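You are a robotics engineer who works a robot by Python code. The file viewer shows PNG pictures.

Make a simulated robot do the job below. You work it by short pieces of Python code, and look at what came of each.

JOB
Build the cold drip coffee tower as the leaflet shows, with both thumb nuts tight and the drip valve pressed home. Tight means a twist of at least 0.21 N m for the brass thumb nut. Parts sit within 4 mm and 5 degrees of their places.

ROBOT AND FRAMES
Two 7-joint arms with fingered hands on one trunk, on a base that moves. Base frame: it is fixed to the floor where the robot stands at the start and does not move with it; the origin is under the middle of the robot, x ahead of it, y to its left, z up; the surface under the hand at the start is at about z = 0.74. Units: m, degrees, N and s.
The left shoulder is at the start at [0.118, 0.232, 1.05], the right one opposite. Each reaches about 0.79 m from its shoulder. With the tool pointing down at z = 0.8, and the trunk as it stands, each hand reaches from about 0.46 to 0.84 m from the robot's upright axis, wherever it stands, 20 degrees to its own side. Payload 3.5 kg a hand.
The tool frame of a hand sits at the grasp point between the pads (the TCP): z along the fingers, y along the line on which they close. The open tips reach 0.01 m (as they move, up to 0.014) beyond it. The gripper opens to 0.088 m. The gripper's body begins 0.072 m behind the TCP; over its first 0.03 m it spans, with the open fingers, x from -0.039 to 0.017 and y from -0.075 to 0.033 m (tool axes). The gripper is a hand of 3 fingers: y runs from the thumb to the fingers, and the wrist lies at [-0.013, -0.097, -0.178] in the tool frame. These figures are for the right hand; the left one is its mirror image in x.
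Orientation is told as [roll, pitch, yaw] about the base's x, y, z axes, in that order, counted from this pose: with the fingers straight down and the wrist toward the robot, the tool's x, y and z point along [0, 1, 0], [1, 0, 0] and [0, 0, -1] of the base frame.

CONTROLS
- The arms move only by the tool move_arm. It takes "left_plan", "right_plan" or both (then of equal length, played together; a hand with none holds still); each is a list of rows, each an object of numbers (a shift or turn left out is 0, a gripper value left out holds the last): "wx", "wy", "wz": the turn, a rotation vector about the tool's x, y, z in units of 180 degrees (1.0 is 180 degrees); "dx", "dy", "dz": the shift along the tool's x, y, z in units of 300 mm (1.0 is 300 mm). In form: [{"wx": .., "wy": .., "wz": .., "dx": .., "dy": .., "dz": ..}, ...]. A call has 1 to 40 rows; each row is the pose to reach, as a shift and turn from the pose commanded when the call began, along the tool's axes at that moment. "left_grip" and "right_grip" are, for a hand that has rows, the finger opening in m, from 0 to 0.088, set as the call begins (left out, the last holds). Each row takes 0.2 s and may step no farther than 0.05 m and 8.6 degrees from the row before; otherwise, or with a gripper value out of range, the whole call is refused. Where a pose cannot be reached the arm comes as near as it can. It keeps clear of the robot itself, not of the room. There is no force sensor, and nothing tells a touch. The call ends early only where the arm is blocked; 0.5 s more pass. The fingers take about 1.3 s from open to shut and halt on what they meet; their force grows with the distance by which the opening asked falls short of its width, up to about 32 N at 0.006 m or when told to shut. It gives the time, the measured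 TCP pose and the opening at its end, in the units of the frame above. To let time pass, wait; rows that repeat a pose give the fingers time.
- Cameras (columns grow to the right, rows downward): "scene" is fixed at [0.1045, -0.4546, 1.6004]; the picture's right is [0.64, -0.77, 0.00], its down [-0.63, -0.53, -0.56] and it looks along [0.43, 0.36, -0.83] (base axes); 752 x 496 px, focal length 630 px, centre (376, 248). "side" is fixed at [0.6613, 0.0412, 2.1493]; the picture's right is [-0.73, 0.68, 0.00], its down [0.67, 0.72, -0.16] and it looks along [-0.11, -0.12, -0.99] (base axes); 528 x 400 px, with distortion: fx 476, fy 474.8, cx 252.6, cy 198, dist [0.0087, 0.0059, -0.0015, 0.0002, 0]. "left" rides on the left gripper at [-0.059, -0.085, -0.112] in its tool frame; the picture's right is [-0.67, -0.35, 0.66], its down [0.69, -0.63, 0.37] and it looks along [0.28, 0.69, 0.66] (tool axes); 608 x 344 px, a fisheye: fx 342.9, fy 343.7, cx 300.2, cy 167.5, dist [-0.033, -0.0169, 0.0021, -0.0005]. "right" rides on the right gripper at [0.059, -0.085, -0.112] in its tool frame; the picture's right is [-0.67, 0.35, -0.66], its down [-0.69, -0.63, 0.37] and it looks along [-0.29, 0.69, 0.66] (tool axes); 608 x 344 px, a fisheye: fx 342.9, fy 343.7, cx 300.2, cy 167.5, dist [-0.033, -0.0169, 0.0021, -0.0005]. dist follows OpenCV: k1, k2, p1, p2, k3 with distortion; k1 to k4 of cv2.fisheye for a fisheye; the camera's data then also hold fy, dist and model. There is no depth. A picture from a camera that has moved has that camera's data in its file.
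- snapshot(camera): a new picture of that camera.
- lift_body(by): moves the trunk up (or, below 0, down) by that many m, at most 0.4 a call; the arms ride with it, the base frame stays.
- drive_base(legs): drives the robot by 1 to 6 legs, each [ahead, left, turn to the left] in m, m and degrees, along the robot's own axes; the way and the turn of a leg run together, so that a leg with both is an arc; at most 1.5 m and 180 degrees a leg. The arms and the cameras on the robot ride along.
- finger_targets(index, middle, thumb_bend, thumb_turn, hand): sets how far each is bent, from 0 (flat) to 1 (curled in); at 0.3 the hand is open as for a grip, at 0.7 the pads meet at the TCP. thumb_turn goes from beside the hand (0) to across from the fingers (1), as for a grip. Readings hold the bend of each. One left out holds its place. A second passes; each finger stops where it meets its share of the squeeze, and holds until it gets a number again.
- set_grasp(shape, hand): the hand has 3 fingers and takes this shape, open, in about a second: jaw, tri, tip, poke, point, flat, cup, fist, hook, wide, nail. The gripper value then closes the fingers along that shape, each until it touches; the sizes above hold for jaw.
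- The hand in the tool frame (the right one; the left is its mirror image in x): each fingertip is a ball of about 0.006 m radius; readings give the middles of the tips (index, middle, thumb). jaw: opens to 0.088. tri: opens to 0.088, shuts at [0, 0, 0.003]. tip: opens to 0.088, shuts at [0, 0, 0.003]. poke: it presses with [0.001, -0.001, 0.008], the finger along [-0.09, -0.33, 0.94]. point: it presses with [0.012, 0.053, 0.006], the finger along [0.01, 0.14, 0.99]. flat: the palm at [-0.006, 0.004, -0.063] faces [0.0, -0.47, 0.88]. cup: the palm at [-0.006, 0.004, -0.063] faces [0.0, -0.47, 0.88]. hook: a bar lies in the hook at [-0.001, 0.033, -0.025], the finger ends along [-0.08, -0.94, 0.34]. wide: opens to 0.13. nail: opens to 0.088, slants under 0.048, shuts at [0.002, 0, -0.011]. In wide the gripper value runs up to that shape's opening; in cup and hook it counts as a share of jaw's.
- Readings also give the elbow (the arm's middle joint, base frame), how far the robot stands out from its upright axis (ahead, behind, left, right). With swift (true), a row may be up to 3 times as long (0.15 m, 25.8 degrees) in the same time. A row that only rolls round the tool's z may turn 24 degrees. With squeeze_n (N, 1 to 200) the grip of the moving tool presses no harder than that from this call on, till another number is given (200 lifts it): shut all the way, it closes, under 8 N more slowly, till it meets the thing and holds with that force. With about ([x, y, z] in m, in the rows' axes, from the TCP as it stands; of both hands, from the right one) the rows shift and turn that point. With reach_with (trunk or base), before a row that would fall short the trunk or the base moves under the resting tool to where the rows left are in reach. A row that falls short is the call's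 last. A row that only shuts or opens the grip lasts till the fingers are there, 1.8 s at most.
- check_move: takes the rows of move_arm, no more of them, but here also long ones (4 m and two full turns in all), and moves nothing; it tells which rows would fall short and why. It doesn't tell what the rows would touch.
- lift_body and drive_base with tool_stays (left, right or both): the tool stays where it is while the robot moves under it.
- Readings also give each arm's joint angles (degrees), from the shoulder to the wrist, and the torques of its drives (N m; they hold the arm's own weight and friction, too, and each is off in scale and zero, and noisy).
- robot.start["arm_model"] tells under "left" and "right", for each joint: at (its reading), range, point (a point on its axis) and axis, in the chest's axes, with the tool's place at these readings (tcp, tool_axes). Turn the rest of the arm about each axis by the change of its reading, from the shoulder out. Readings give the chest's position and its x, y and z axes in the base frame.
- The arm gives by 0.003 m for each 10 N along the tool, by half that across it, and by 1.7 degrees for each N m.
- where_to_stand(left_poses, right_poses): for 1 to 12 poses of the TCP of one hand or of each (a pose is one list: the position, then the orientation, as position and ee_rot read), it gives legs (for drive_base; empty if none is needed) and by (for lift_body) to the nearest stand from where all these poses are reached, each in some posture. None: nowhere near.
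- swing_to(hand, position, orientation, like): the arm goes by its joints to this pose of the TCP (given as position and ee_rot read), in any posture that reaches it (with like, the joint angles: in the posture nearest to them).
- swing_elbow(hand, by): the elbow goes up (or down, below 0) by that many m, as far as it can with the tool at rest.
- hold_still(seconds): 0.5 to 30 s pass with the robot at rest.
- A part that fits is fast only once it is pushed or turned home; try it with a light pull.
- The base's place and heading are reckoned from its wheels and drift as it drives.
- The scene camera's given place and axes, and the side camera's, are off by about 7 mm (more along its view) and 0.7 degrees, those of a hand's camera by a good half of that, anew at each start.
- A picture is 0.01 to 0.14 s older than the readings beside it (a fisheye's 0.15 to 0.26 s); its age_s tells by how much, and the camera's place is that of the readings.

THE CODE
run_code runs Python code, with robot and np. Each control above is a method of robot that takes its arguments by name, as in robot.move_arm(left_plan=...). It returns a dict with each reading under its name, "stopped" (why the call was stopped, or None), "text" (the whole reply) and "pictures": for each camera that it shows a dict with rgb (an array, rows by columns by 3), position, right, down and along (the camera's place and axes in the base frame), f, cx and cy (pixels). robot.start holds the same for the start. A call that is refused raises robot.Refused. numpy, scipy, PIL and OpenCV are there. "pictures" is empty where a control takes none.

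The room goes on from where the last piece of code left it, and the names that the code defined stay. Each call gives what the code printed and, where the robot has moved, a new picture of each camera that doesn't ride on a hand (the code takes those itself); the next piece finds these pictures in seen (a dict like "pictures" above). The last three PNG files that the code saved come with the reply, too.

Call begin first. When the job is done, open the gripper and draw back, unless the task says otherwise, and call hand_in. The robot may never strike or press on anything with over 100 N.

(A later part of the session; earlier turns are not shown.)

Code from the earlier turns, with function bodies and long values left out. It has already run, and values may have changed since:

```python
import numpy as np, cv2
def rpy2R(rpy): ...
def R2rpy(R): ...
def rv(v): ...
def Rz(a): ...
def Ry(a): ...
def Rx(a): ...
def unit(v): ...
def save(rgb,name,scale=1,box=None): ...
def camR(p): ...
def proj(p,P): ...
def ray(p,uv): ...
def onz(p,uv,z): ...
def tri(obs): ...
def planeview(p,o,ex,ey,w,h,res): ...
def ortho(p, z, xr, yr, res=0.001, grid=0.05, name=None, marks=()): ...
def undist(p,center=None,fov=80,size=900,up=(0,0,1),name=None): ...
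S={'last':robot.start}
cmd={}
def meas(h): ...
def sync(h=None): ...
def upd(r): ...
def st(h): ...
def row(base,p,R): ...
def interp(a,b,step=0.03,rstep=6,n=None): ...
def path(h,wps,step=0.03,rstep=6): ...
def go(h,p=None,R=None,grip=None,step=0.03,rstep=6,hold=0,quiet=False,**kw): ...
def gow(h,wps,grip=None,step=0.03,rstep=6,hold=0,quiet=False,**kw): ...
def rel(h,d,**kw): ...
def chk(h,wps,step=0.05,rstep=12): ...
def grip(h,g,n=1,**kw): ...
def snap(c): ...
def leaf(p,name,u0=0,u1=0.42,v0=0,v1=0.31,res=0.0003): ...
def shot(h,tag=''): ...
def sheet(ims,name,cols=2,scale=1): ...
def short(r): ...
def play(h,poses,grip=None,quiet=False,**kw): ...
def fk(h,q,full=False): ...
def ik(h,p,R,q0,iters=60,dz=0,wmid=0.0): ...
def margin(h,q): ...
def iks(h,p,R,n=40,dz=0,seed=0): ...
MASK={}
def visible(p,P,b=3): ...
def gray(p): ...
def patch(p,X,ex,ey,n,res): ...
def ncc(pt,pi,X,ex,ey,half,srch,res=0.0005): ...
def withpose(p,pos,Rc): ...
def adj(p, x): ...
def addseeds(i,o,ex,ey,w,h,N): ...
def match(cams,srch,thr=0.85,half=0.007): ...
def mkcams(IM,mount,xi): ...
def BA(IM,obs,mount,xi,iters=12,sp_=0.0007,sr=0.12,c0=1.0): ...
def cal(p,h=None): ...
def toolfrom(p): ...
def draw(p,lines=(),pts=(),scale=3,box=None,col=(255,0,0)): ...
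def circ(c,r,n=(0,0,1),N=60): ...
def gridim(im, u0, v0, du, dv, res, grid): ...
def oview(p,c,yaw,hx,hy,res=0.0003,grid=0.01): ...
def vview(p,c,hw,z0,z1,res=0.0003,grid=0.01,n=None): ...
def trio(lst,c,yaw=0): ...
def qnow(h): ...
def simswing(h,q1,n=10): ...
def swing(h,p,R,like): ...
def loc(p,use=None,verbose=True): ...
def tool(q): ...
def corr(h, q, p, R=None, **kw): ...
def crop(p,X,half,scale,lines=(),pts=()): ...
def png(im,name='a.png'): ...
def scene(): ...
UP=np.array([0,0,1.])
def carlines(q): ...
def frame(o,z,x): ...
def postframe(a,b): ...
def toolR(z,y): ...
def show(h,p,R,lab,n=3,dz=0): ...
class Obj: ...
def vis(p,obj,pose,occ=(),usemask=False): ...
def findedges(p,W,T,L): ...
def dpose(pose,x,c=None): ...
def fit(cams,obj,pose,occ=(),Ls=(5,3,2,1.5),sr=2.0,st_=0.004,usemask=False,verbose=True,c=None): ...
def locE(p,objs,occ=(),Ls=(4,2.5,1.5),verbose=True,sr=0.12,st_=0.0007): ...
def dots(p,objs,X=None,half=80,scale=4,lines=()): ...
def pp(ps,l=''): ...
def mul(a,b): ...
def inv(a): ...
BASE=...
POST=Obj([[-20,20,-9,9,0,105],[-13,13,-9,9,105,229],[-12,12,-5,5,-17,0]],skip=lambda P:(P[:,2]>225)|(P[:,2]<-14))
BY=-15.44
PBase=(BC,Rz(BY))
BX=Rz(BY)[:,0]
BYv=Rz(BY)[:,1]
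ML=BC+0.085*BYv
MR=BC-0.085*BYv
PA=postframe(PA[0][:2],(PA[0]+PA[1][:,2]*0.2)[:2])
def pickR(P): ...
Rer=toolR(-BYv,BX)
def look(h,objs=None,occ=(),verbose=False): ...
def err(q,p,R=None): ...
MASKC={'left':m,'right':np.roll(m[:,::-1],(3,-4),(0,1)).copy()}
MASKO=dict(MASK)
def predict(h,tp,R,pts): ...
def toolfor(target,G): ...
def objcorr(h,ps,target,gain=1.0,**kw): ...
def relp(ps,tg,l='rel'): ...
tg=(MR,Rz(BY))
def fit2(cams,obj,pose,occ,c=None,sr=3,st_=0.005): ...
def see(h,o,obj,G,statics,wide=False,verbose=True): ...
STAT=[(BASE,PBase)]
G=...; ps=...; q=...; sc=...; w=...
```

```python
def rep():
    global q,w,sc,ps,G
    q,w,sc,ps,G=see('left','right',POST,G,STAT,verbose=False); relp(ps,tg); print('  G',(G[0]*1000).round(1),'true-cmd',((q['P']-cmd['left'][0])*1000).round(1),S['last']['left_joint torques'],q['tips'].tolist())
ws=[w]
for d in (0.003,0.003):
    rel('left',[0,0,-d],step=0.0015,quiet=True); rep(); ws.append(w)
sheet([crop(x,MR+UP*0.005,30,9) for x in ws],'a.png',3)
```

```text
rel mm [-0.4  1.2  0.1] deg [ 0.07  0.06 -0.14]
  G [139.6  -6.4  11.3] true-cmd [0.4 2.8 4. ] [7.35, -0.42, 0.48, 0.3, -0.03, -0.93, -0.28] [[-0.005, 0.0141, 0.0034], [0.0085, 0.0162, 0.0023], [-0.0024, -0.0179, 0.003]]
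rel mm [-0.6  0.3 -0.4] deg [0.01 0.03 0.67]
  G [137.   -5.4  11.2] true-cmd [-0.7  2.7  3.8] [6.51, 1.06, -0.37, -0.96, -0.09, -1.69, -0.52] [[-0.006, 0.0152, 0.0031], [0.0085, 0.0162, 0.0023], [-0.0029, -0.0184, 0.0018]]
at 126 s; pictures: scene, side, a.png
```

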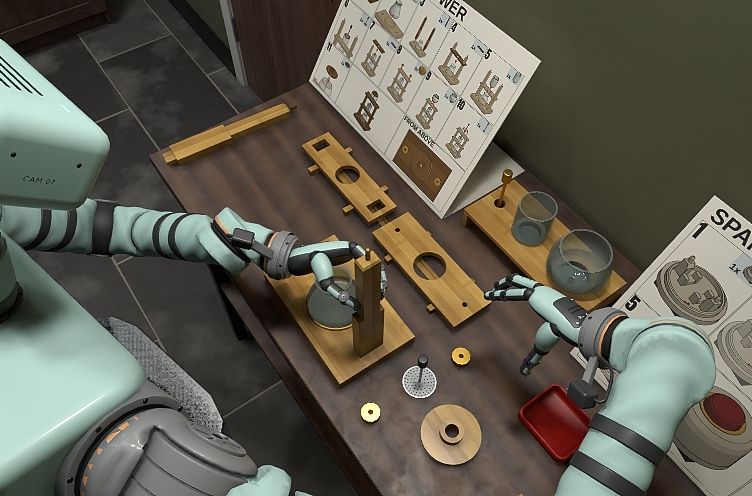

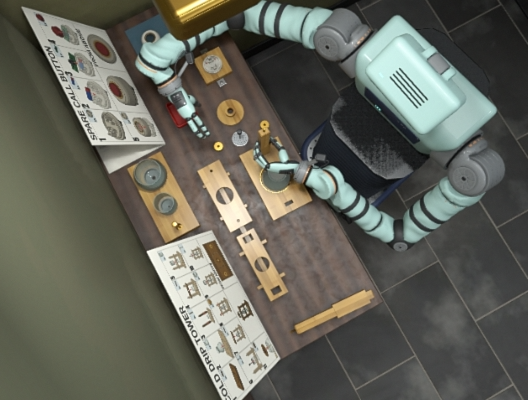

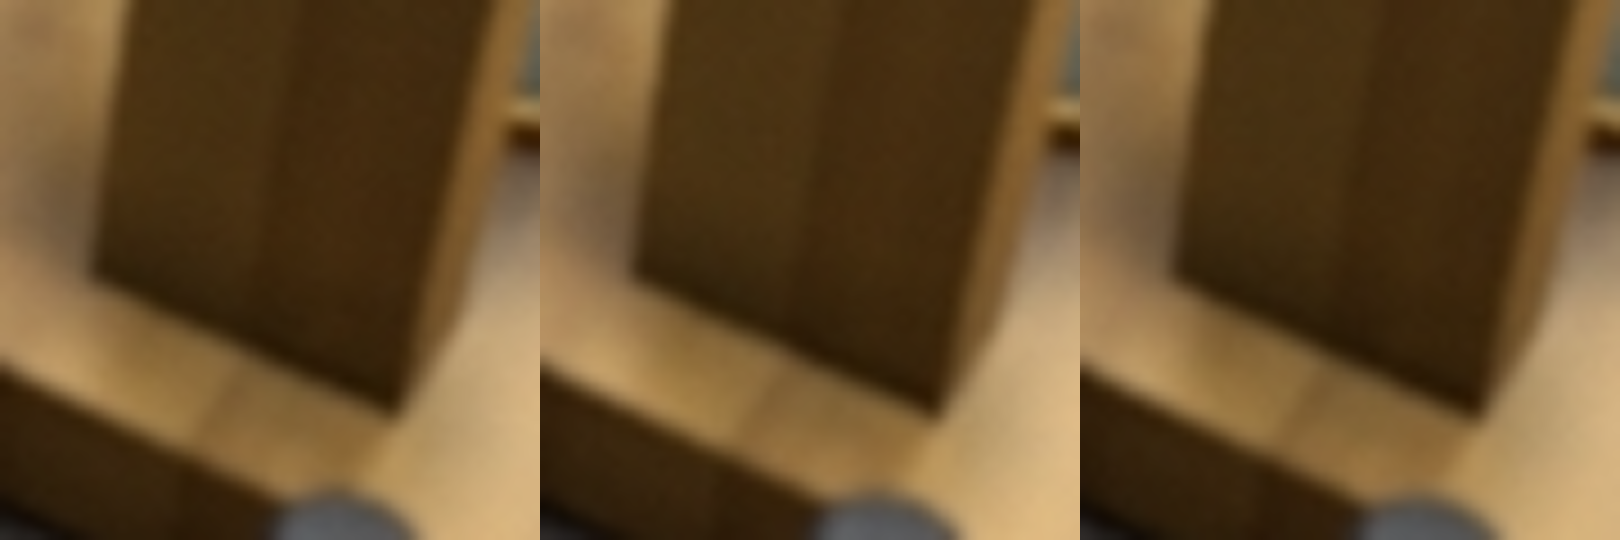

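```python
def tq(h,n=1):
    T=[]
    for i in range(n): T.append(upd(robot.hold_still(seconds=0.5))[h+'_joint torques'])
    return np.mean(T,0) if n else np.array(S['last'][h+'_joint torques'])
SIGT=np.array([0.5,0.4,0.3,0.3,0.08,0.08,0.04])
def force(h,t0,t=None,full=False):
    t=np.array(S['last'][h+'_joint torques']) if t is None else t
    p,R,pts,axs=fk(h,qnow(h),True); J=np.vstack([np.cross(axs,p-pts).T,axs.T])
    A=J.T/SIGT[:,None]; b=-(t-t0)/SIGT
    reg=np.diag([0.01]*3+([0.3]*3 if full else [8]*3))
    x=np.linalg.lstsq(np.vstack([A,reg]),np.r_[b,np.zeros(6)],rcond=None)[0]
    return x.round(2) if full else x[:3].round(1)
t0=np.array([11.3,-1.55,2.2,2.6,-0.24,0.96,0.0])
print(force('left',t0))
for d in (0.004,0.002,0.0015,0.0015):
    rel('left',[0,0,d],step=0.0015,quiet=True); rep(); F=force('left',t0); print('  F on hand',F)
    if F[2]<-3.5 or ps[0][2]-MR[2]>0.002: break
png(crop(w,MR+UP*0.005,30,9))
```

```text
[ 1.1 -2.  12.1]
rel mm [-0.5  0.6  0.7] deg [-0.17 -0.26  0.25]
  G [137.9  -4.5  11.7] true-cmd [-0.7  3.   1.9] [8.54, -0.11, 1.21, 1.25, -0.38, -0.33, -0.39] [[-0.0052, 0.0149, 0.0031], [0.0085, 0.0162, 0.0023], [-0.0014, -0.0183, 0.002]]
  F on hand [ 1.  -2.9  5.6]
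rel mm [0.4 1.1 0.4] deg [-0.16 -0.39 -0.3 ]
  G [140.4  -5.   11.8] true-cmd [0.8 2.7 2. ] [10.9, -1.08, 2.38, 2.73, -0.48, 0.74, -0.14] [[-0.0052, 0.0149, 0.0031], [0.008, 0.0153, 0.0034], [0.0003, -0.0178, 0.0031]]
  F on hand [ 0.1 -1.9  0.4]
rel mm [0.3 0.8 1.4] deg [-0.3  -0.4  -0.42]
  G [139.3  -5.1  12.1] true-cmd [0.8 2.8 0.5] [11.0, -1.29, 2.8, 2.56, -0.51, 0.92, -0.07] [[-0.0052, 0.0149, 0.0031], [0.0093, 0.0153, 0.0042], [0.0003, -0.0178, 0.0031]]
  F on hand [-0.9 -1.  -0.4]
rel mm [0.4 0.7 2.5] deg [-0.31 -0.22 -0.02]
  G [139.4  -5.3  12.4] true-cmd [1.  2.9 0.2] [11.09, -1.42, 2.52, 2.61, -0.43, 1.0, -0.1] [[-0.0052, 0.0149, 0.0031], [0.0093, 0.0153, 0.0042], [0.0003, -0.0178, 0.0031]]
  F on hand [-0.4 -0.6 -0.3]
at 132 s; pictures: scene, side, a.png
```

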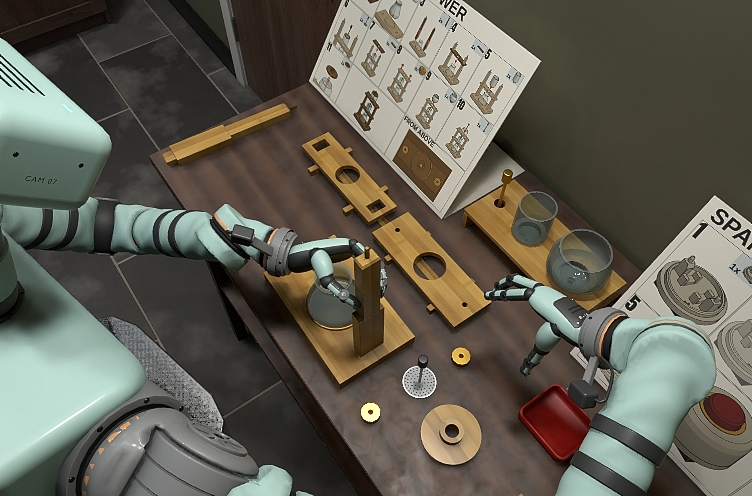

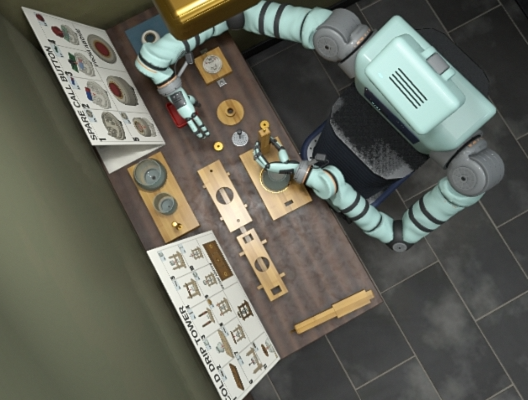

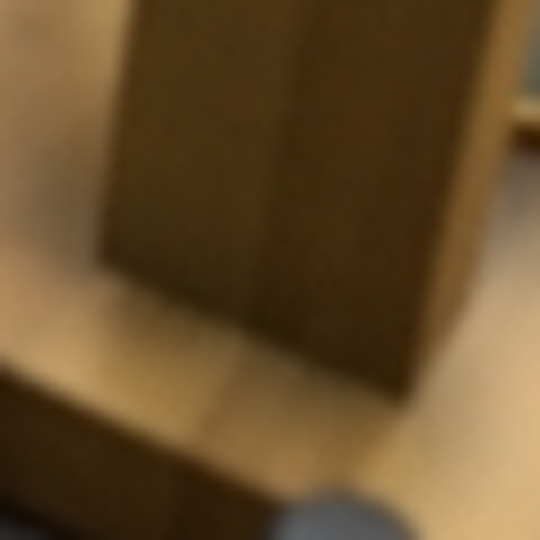

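```python
rel('left',[0,0,-0.005],step=0.0015,quiet=True); rep(); print(force('left',t0))
rel('left',[0,0,0.001],quiet=True)
grip('left',0.055,quiet=True)
rel('left',BYv*0.06+UP*0.02,step=0.015)
w=look('right',STAT,[(POST,tg)]); sc=scene(); q=look('left')
PR=fit([w,sc,q],POST,tg,STAT,usemask=True); relp(PR,tg)
png(dots(sc,[(POST,PR),(BASE,PBase)],MR+UP*0.1,110,5))
```

```text
rel mm [0.3 0.6 0.4] deg [-0.1  -0.42  0.44]
  G [138.6  -5.1  12. ] true-cmd [0.2 2.9 2.3] [9.2, -0.08, 1.51, 1.57, -0.3, -0.21, -0.19] [[-0.0052, 0.0149, 0.0031], [0.0093, 0.0153, 0.0042], [-0.0015, -0.0188, 0.0028]]
[ 0.7 -3.3  4.7]
left t 137.7 pos [ 0.4272 -0.1285  0.9254] rpy [-86.5, -1.9, -14.0] gap 0.0531 err mm [-0.3  2.5 -0.4] deg [ 0.  -0.1  0.2]
   q [49.5, 26.8, -44.9, 123.3, 36.7, -36.3, 113.8] tq [11.55, 0.4, 3.05, 1.82, -0.16, 0.81, -0.09] bend [0.45, 0.45, 0.47, 0.99] elbow [0.2981, 0.3183, 0.8046]
fit n [258, 300, 121] med 0.25 d deg [0.03 0.03 0.16] mm [0.46 0.57 0.01] sd [0.08 0.05 0.32] [0.13 0.19 0.22]
rel mm [0.3 0.7 0. ] deg [0.02 0.04 0.16]
at 139 s; pictures: scene, side, a.png
```

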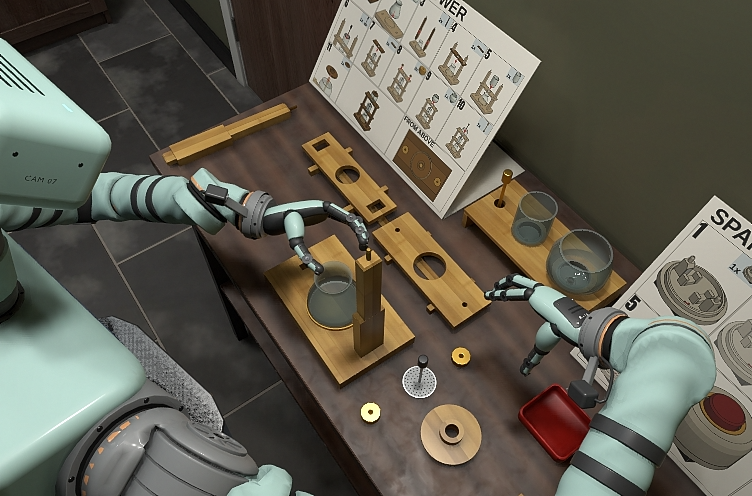

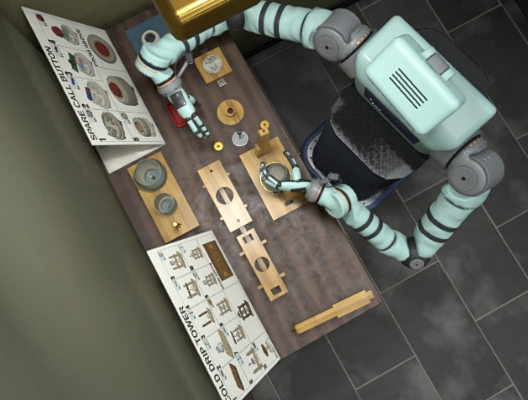

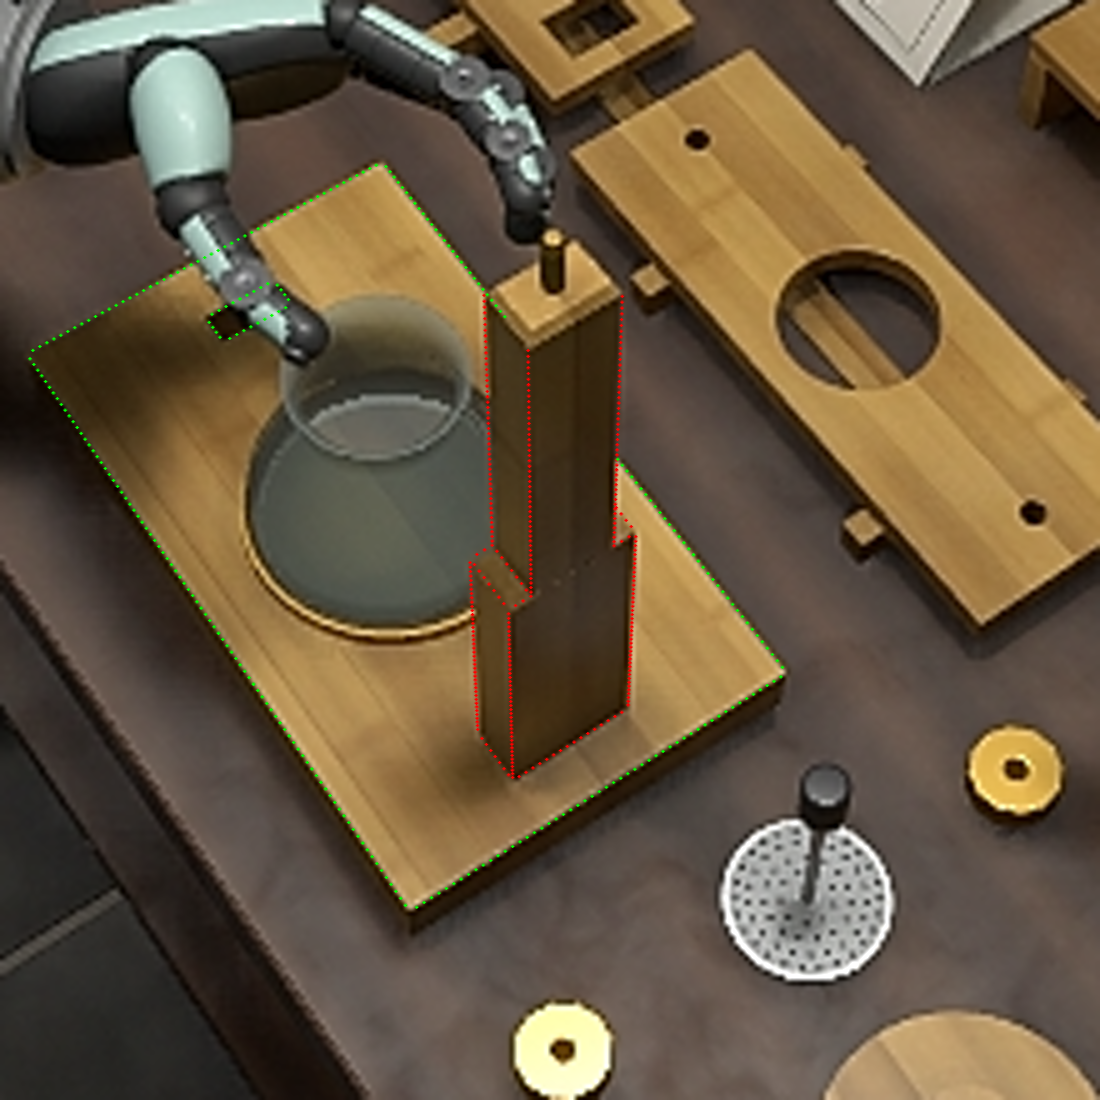

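```python
STAT=[(BASE,PBase),(POST,tg)]
gow('left',[([0.47,0.04,1.0],Rer),([0.52,0.15,0.97],rpy2R([0,0,BY]))])
RpA=toolR(-UP,-pickR(PA)[:,1]); gp=PA[0]+PA[1][:,2]*0.128; gp[2]=0.752; print(R2rpy(RpA),gp,RpA[:,0]@PA[1][:,2])
def sim(h,wps,q0=None,start=None):
    qq=qnow(h) if q0 is None else np.array(q0,float); cur=start or cmd[h]
    for wp in wps:
        mm=999
        for p,R in interp(cur,wp,0.02,5): qq,e=ik(h,p,R,qq); mm=min(mm,margin(h,qq).min())
        cur=(np.array(wp[0],float),wp[1]); f=fk(h,qq,True); print('  ',np.round(wp[0],3),qq.round(),'err',round(e,4),'minmargin',round(mm),'elbow',f[2][3].round(2),'wrist',f[2][5].round(2))
    return qq
wps=[(gp+[0,0,0.12],rpy2R([0,0,20])),(gp+[0,0,0.08],RpA),(gp,RpA),(gp+[0,0,0.10],RpA),(np.array([0.56,0.2,0.92]),rpy2R([0,0,BY]))]
sim('left',wps); chk('left',wps,0.04,8)
```

```text
left t 143.8 pos [0.5217 0.1509 0.9714] rpy [-0.2, -0.1, -15.4] gap 0.0531 err mm [1.7 0.9 1.4] deg [-0.2 -0.   0. ]
   q [95.2, 73.8, -52.7, 123.4, 104.5, -97.0, 87.7] tq [13.27, 2.98, 3.76, -1.95, -0.43, 0.19, 0.03] bend [0.45, 0.45, 0.47, 0.99] elbow [0.324, 0.4503, 1.0918]
[ 0.      0.     71.8787] [0.5963 0.2849 0.752 ] -1.0
   [0.596 0.285 0.872] [ 82.  76. -60. 110.  85. -95. 104.] err 0.0 minmargin 22 elbow [0.3  0.47 1.05] wrist [0.5  0.26 1.05]
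   [0.596 0.285 0.832] [  95.   62.  -78.   95.  109. -129.  171.] err 0.0 minmargin 1 elbow [0.36 0.41 1.05] wrist [0.55 0.2  1.01]
   [0.596 0.285 0.752] [  86.   57.  -78.   91.   96. -121.  169.] err 0.0 minmargin 1 elbow [0.37 0.4  1.  ] wrist [0.55 0.2  0.93]
   [0.596 0.285 0.852] [  97.   62.  -78.   95.  112. -131.  172.] err 0.0 minmargin 0 elbow [0.36 0.41 1.06] wrist [0.55 0.2  1.03]
   [0.56 0.2  0.92] [ 80.  74. -47. 116.  95. -88.  72.] err 0.0 minmargin 5 elbow [0.31 0.47 1.04] wrist [0.47 0.24 1.1 ]
every row is in reach
left fingertips at the last pose, as now bent (base frame): [[0.59, 0.188, 0.918], [0.594, 0.201, 0.918], [0.527, 0.211, 0.919]]
at 144 s; pictures: scene, side
```

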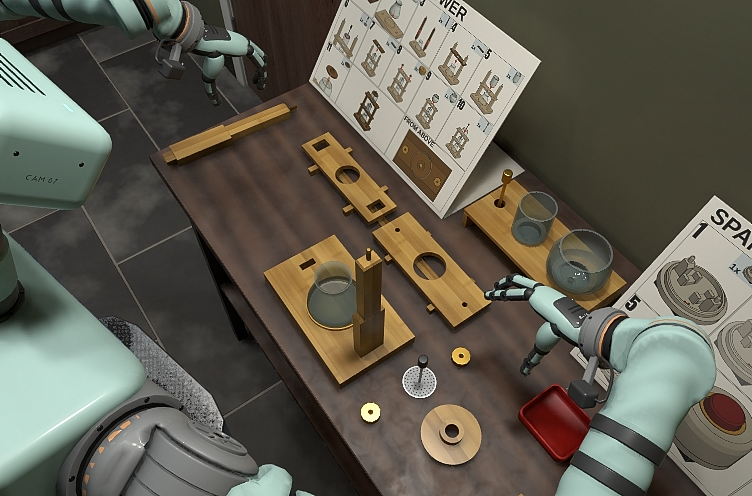

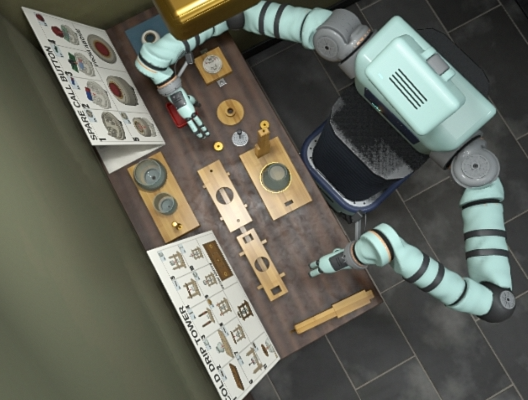

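```python
MASK['left']=MASKO['left']
r=gow('left',[(gp+[0,0,0.12],rpy2R([0,0,20])),(gp+[0,0,0.06],RpA)],grip=0.05)
q=look('left',[(POST,PA)],verbose=True); err(q,gp,RpA)
png(dots(q,[(POST,PA)],scale=2))
```

```text
left t 147.4 pos [0.5954 0.2861 0.8136] rpy [0.0, 0.1, 71.9] gap 0.0494 err mm [-0.9  1.2  1.6] deg [-0.1  0.   0. ]
   q [92.8, 61.9, -78.5, 96.7, 106.6, -127.9, 172.1] tq [16.37, 3.57, 4.1, -1.37, -0.45, -0.34, 0.08] bend [0.48, 0.47, 0.48, 1.0] elbow [0.3658, 0.415, 1.0459]
locE n 123 med 0.14 [-0.02  0.01 -0.07] [ 0.  -0.  -0.4]
  err mm [-0.5  0.9 61.9] [-0.08  0.02 -0.08] true-cmd [-0.5  0.9  1.9]
at 148 s; pictures: scene, side, a.png
```

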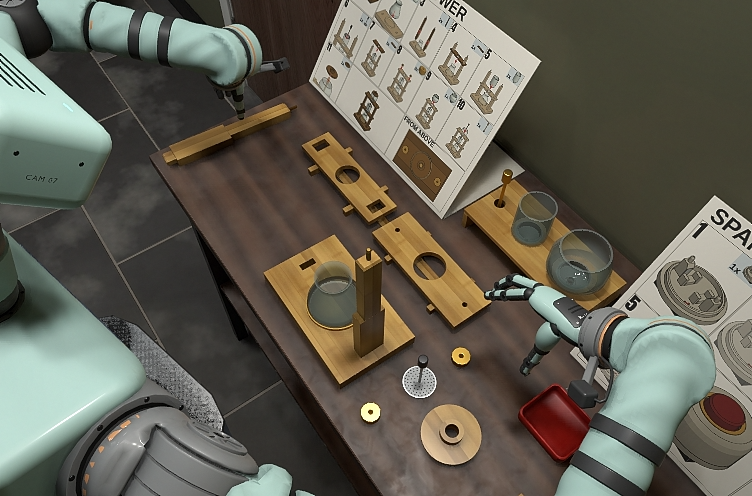

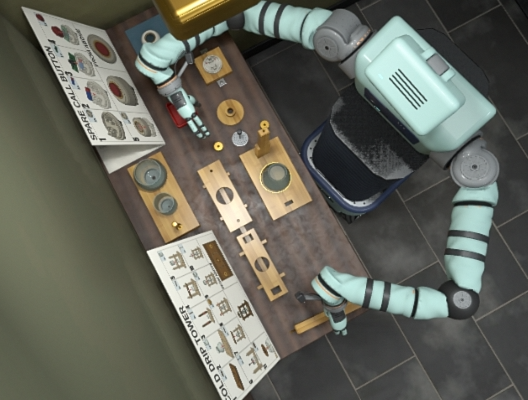

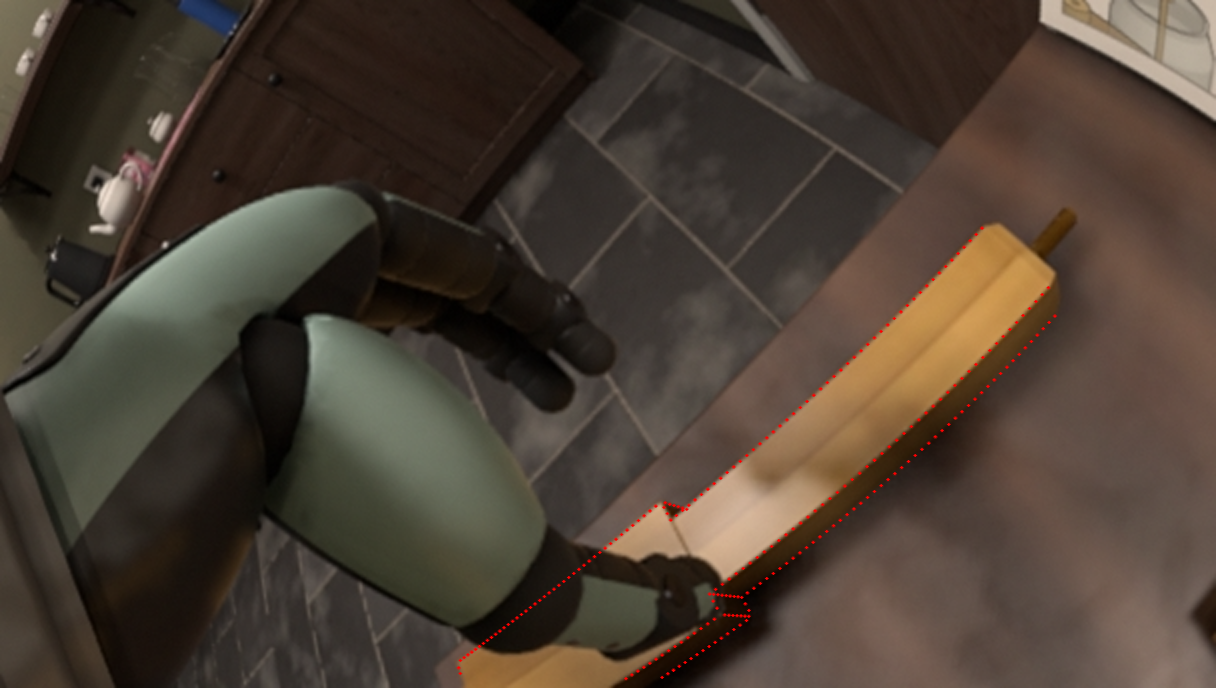

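```python
objs=[(POST,PA)]
for dz in (0.015,0.003,0.0):
    r=corr('left',q,gp+[0,0,dz],RpA,step=0.012,quiet=True); q=look('left',objs); err(q,gp,RpA)
    assert not r.get('bad')
r=grip('left',0.0,squeeze_n=16); print(r['left_fingertips']); MASK['left']=MASKC['left']
G=mul(inv((q['P'],q['R'])),PA)
rel('left',[0,0,0.03],step=0.008)
q=look('left'); sc=scene(); ps=mul((q['P'],q['R']),G)
ps=fit([sc],POST,ps,usemask=True,c=q['P'],Ls=(8,5,3),sr=3,st_=0.002); ps=fit([q,sc],POST,ps,usemask=True,c=q['P'],Ls=(8,5,3,2)); G=mul(inv((q['P'],q['R'])),ps); pp(G,'in hand'); print(S['last']['left_fingertips'])
png(dots(q,[(POST,ps)],scale=2)); png(dots(sc,[(POST,ps)],ps[0]+ps[1][:,2]*0.11,90,5),'b.png')
```

```text
err mm [-0.7  0.1 15.2] [-0.06  0.   -0.12] true-cmd [-1.2  1.   2.1]
  err mm [1.5 0.3 2.4] [-0.04  0.01 -0.13] true-cmd [0.3 1.2 1.5]
  err mm [ 1.3 -0.9  0.3] [-0.04  0.05  0.42] true-cmd [1.6 0.3 1.9]
left t 153.9 pos [0.5967 0.2838 0.7524] rpy [0.0, 0.0, 72.3] gap 0.0192 err mm [0.7 0.1 1.9] deg [-0.2  0.   0.1]
   q [86.4, 57.6, -79.2, 92.6, 97.2, -121.4, 170.2] tq [16.64, 4.54, 3.89, -0.73, -0.56, -0.25, -0.03] bend [0.62, 0.62, 0.59, 1.0] elbow [0.3677, 0.4066, 1.0112]
[[-0.0062, 0.0143, 0.0029], [0.0091, 0.0153, 0.0034], [0.0004, -0.0177, 0.0022]]
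left t 154.9 pos [0.5965 0.285  0.7812] rpy [0.0, 0.1, 72.3] gap 0.019 err mm [0.5 1.3 0.7] deg [-0.3  0.1  0.1]
   q [89.7, 59.7, -79.1, 94.6, 101.9, -124.4, 171.4] tq [17.09, 3.97, 4.36, -1.68, -0.65, -0.31, -0.04] bend [0.62, 0.62, 0.59, 1.0] elbow [0.3645, 0.4061, 1.0268]
fit n [321] med 0.09 d deg [-0.39 -1.91 -0.6 ] mm [-0.73 -1.08 -1.84] sd [0.92 1.32 1.35] [0.77 1.29 1.37]
fit n [128, 321] med 0.25 d deg [ 0.61 -1.   -0.68] mm [0.04 0.1  0.46] sd [0.37 0.2  0.18] [0.29 0.31 0.38]
in hand [0.1295 0.0033 0.0111] euler [-92.72   1.18  91.68]
[[-0.0062, 0.0143, 0.0029], [0.0091, 0.0153, 0.0034], [0.0004, -0.0177, 0.0022]]
at 155 s; pictures: scene, side, a.png, b.png
```

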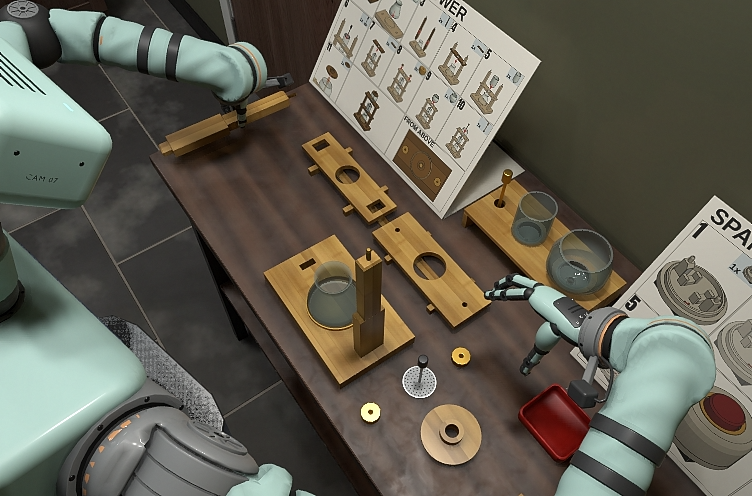

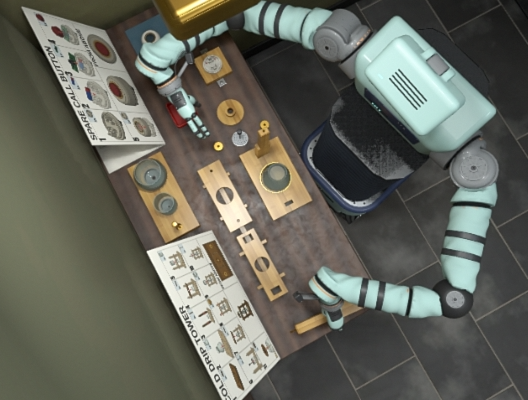

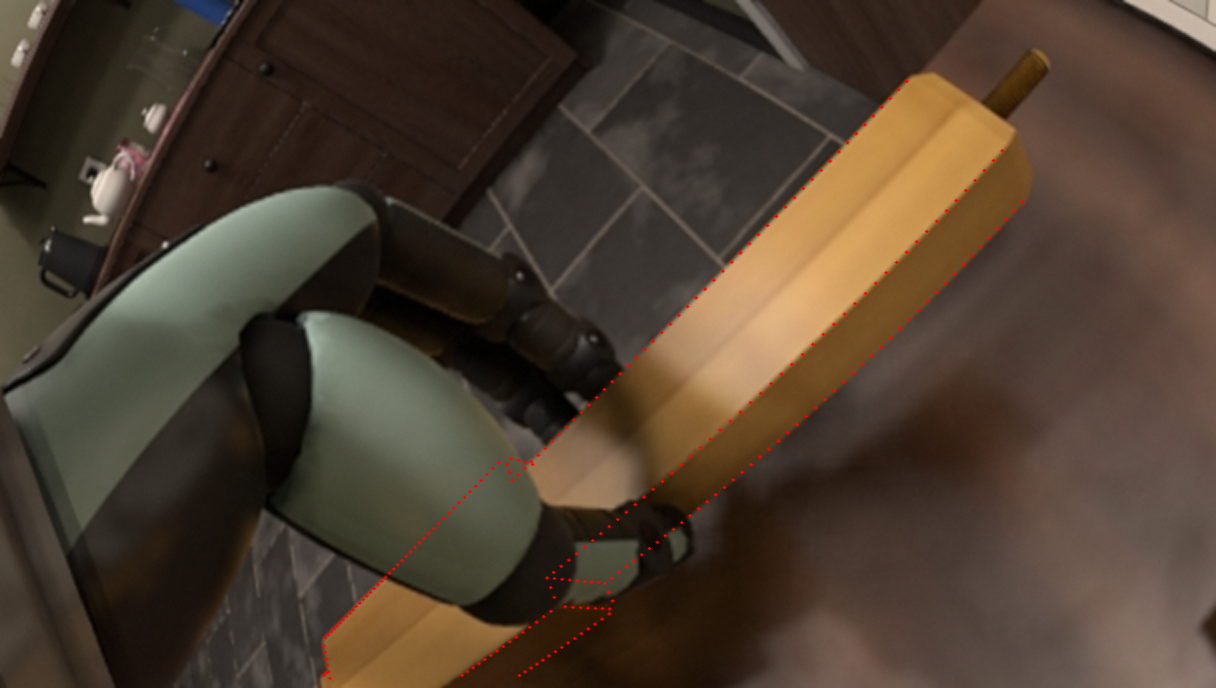

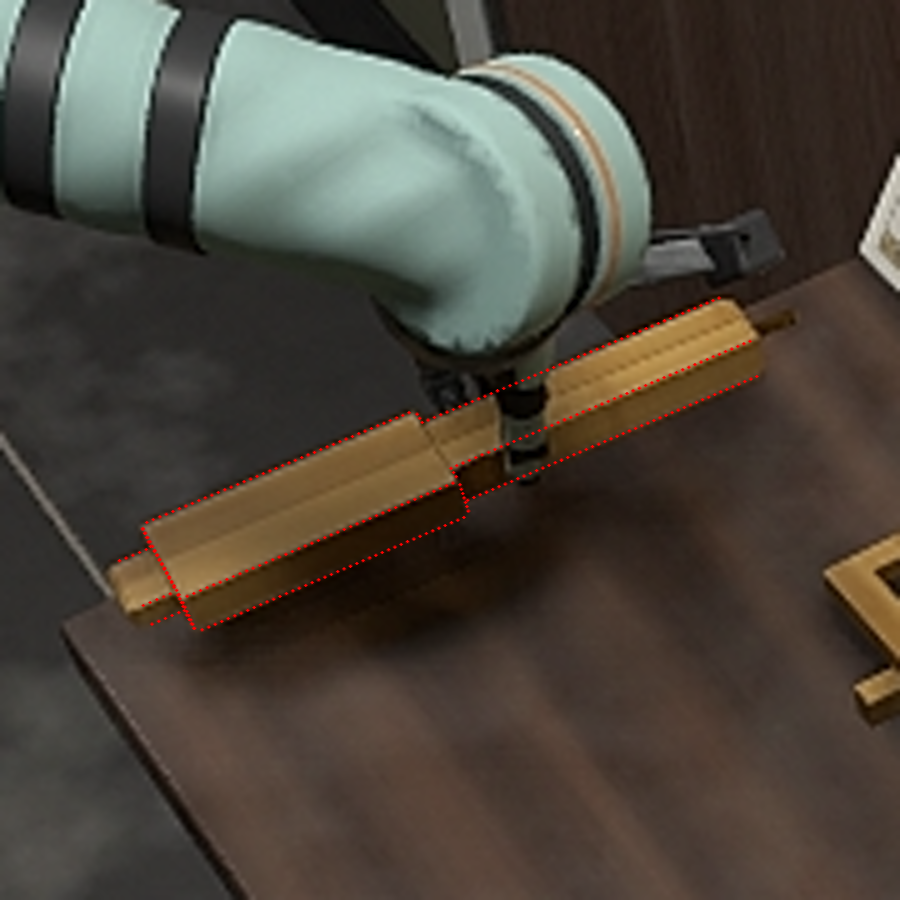

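```python
r=gow('left',[(gp+[-0.01,-0.02,0.08],rpy2R([0,0,60])),([0.56,0.2,0.93],rpy2R([0,0,BY])),([0.51,0.09,1.0],Rer)],step=0.025,rstep=5); assert not r.get('bad')
Ro=rpy2R([15,-10,65]); po=[0.585,-0.21,0.92]
predict('right',po,Ro,[ML,ML+UP*0.1,ML+UP*0.23,MR])
gow('right',[([0.53,-0.29,0.94],rpy2R([15,-10,62])),(po,Ro)])
tg=(ML,Rz(BY))
if (cmd['left'][1]@G[1])[:,0]@BX<0: G=(G[0],G[1]@Rz(180))
T=toolfor((ML+UP*0.06,Rz(BY)),G); go('left',*T,step=0.015)
q,w,sc,ps,G=see('left','right',POST,G,STAT,True); relp(ps,tg)
png(dots(w,[(POST,ps)]+STAT,scale=2.4))
png(dots(sc,[(POST,ps)]+STAT,ML+UP*0.1,110,5),'b.png')
```

```text
left t 163.2 pos [0.5108 0.0944 1.0016] rpy [-90.2, 0.0, -15.2] gap 0.0177 err mm [0.8 4.4 1.6] deg [-0.2  0.1  0.2]
   q [43.9, 60.9, -18.9, 116.7, 129.2, -32.0, 51.5] tq [11.34, 5.2, 4.9, 0.48, 0.34, 0.74, -0.07] bend [0.62, 0.61, 0.6, 1.0] elbow [0.2534, 0.4723, 0.909]
[ 15. -10.  65.] cam [ 0.514 -0.294  1.026] [[98.0, 123.0], [116.0, 42.0], [171.0, -96.0], [1.0, 243.0]] [  66.   54.  -17.   80.  136. -105.    4.] 0.0001 elbow [ 0.34 -0.42  0.95] wrist [ 0.58 -0.35  1.07]
right t 165.1 pos [ 0.5864 -0.2083  0.9195] rpy [15.1, -9.8, 64.9] gap 0.0874 err mm [ 1.4  1.7 -0.5] deg [-0.1  0.2 -0.1]
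   q [65.7, 53.7, -15.2, 82.0, 135.2, -106.4, 5.7] tq [13.13, 6.26, 4.89, 2.83, 0.53, 0.29, -0.05] bend [0.3, 0.3, 0.3, 0.97] elbow [0.3338, -0.4245, 0.9473]
left t 168.1 pos [ 0.4548 -0.0203  0.9606] rpy [-87.4, 1.6, -16.7] gap 0.0181 err mm [-2.2  1.3  3.2] deg [-0.2 -0.1 -0.2]
   q [52.6, 52.6, -38.9, 127.4, 68.2, -23.0, 99.8] tq [11.77, 3.21, 4.17, 1.2, -0.21, 0.99, 0.04] bend [0.62, 0.61, 0.59, 1.0] elbow [0.2938, 0.4327, 0.8889]
fit n [104, 120, 286] med 0.31 d deg [-0.11  0.14 -0.69] mm [ 0.18 -0.1   0.06] sd [0.13 0.07 0.42] [0.08 0.16 0.52]
rel mm [-8.2  7.1 61.4] deg [ 2.07  2.35 -2.07]
at 169 s; pictures: scene, side, a.png, b.png
```

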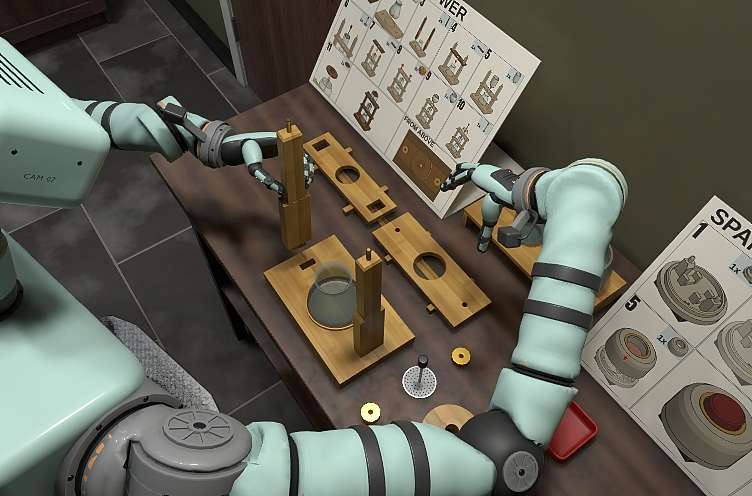

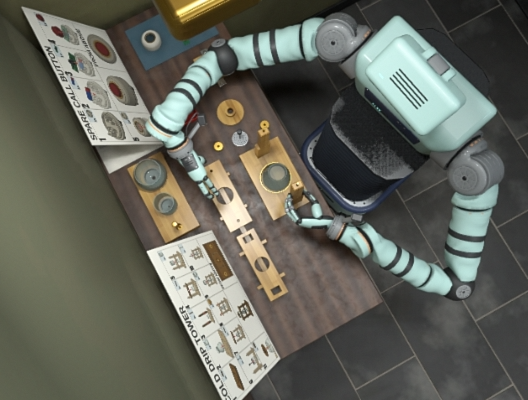

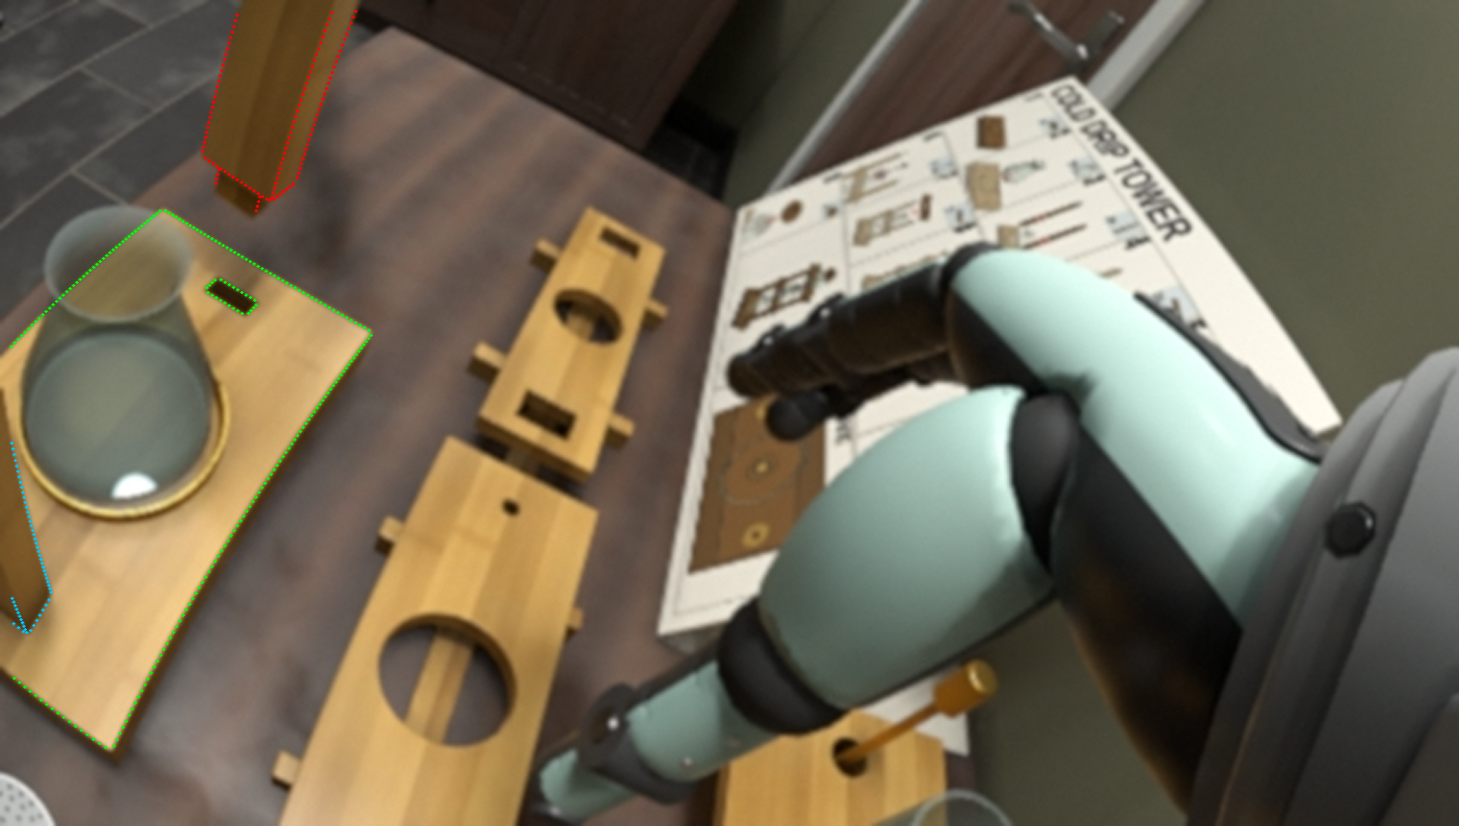

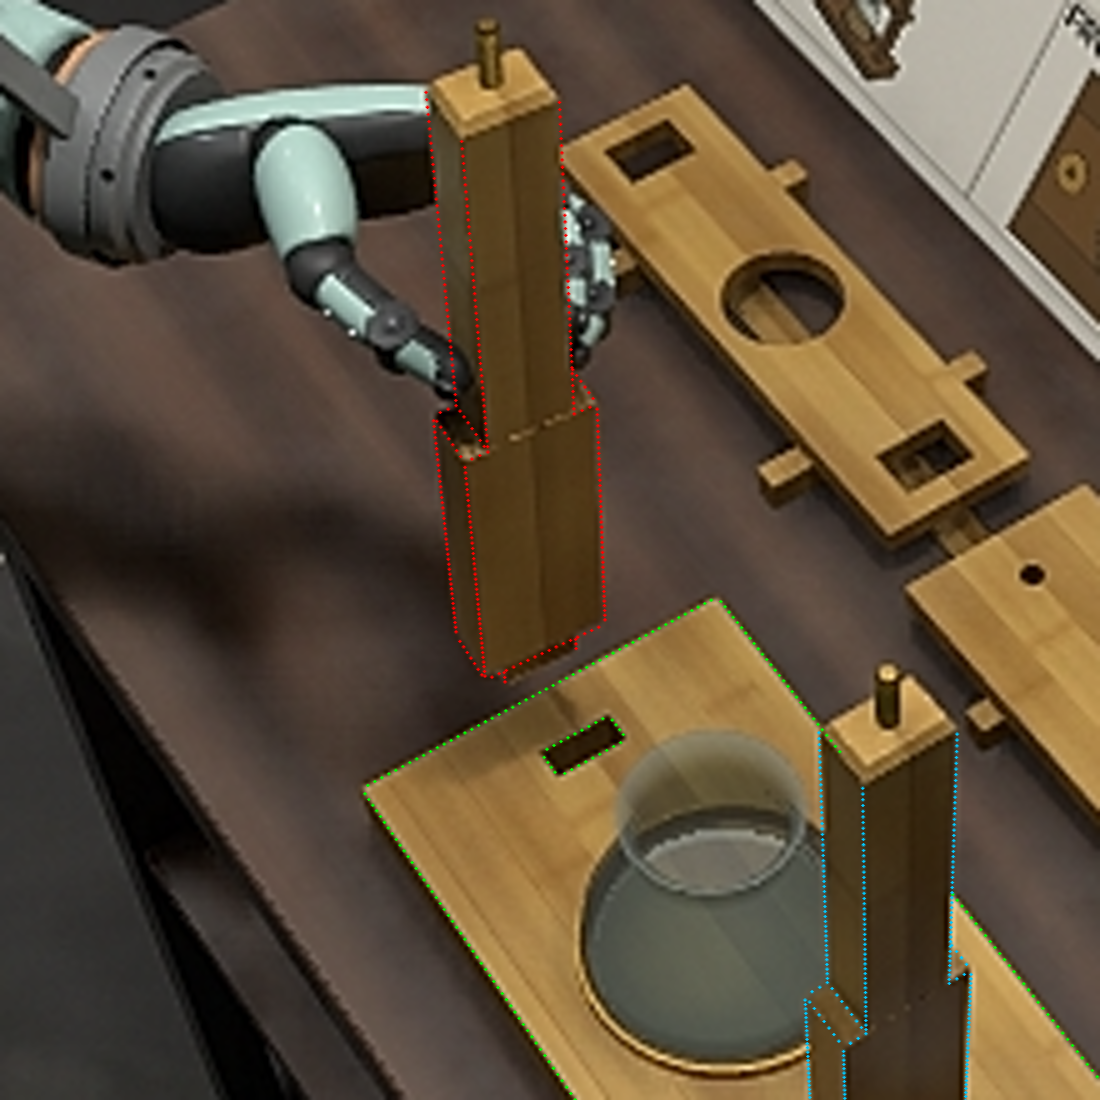

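```python
aim=ML+BYv*0.0004
for dz in (0.035,0.025,0.0215):
    r=objcorr('left',ps,(aim+UP*dz,Rz(BY)),step=0.006,quiet=True); assert not r.get('bad')
    q,w,sc,ps,G=see('left','right',POST,G,STAT); relp(ps,tg); print(q['tips'].tolist())
st('left'); t0=tq('left',2)
sheet([dots(w,[(POST,ps)]+STAT,ML+UP*0.015,40,9),dots(q,[(POST,ps)],scale=1.2),dots(sc,[(POST,ps)]+STAT,ML+UP*0.015,30,12),crop(w,ML+UP*0.015,40,9)],'a.png')
```

```text
fit n [108, 170, 275] med 0.27 d deg [ 0.38 -0.04  0.74] mm [0.02 0.28 1.58] sd [0.1  0.05 0.4 ] [0.07 0.14 0.35]
rel mm [ 1.2  1.8 34.2] deg [0.29 0.11 0.95]
[[-0.0046, 0.0147, 0.0034], [0.0099, 0.0153, 0.0039], [-0.0005, -0.018, 0.0021]]
fit n [113, 189, 279] med 0.27 d deg [-1.74 -1.77 -0.13] mm [-0.93  0.26 -1.48] sd [0.11 0.06 0.38] [0.06 0.16 0.32]
rel mm [ 4.5 -2.  24. ] deg [-0.87 -1.93 -0.13]
[[-0.0039, 0.0137, 0.0046], [0.0099, 0.0153, 0.0039], [0.0013, -0.0185, 0.0024]]
fit n [119, 181, 283] med 0.29 d deg [-0.06  0.03 -0.21] mm [ 0.03 -0.59  0.5 ] sd [0.1  0.06 0.38] [0.07 0.14 0.32]
rel mm [ 0.4 -0.5 21.8] deg [-0.25 -0.19 -0.26]
[[-0.0039, 0.0137, 0.0046], [0.0099, 0.0153, 0.0039], [0.0013, -0.0185, 0.0024]]
left t 174.8 pos [ 0.4577 -0.0234  0.9199] rpy [-88.8, 1.1, -15.4] gap 0.0177 err mm [0.  0.7 0.2] deg [-0.1 -0.1 -0.1]
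   q [47.7, 49.8, -41.7, 124.4, 64.1, -17.2, 93.7] tq [11.6, 3.7, 3.43, 1.18, -0.05, 1.05, 0.0] bend [0.62, 0.62, 0.6, 1.0] elbow [0.2811, 0.4262, 0.8656]
at 176 s; pictures: scene, side, a.png
```

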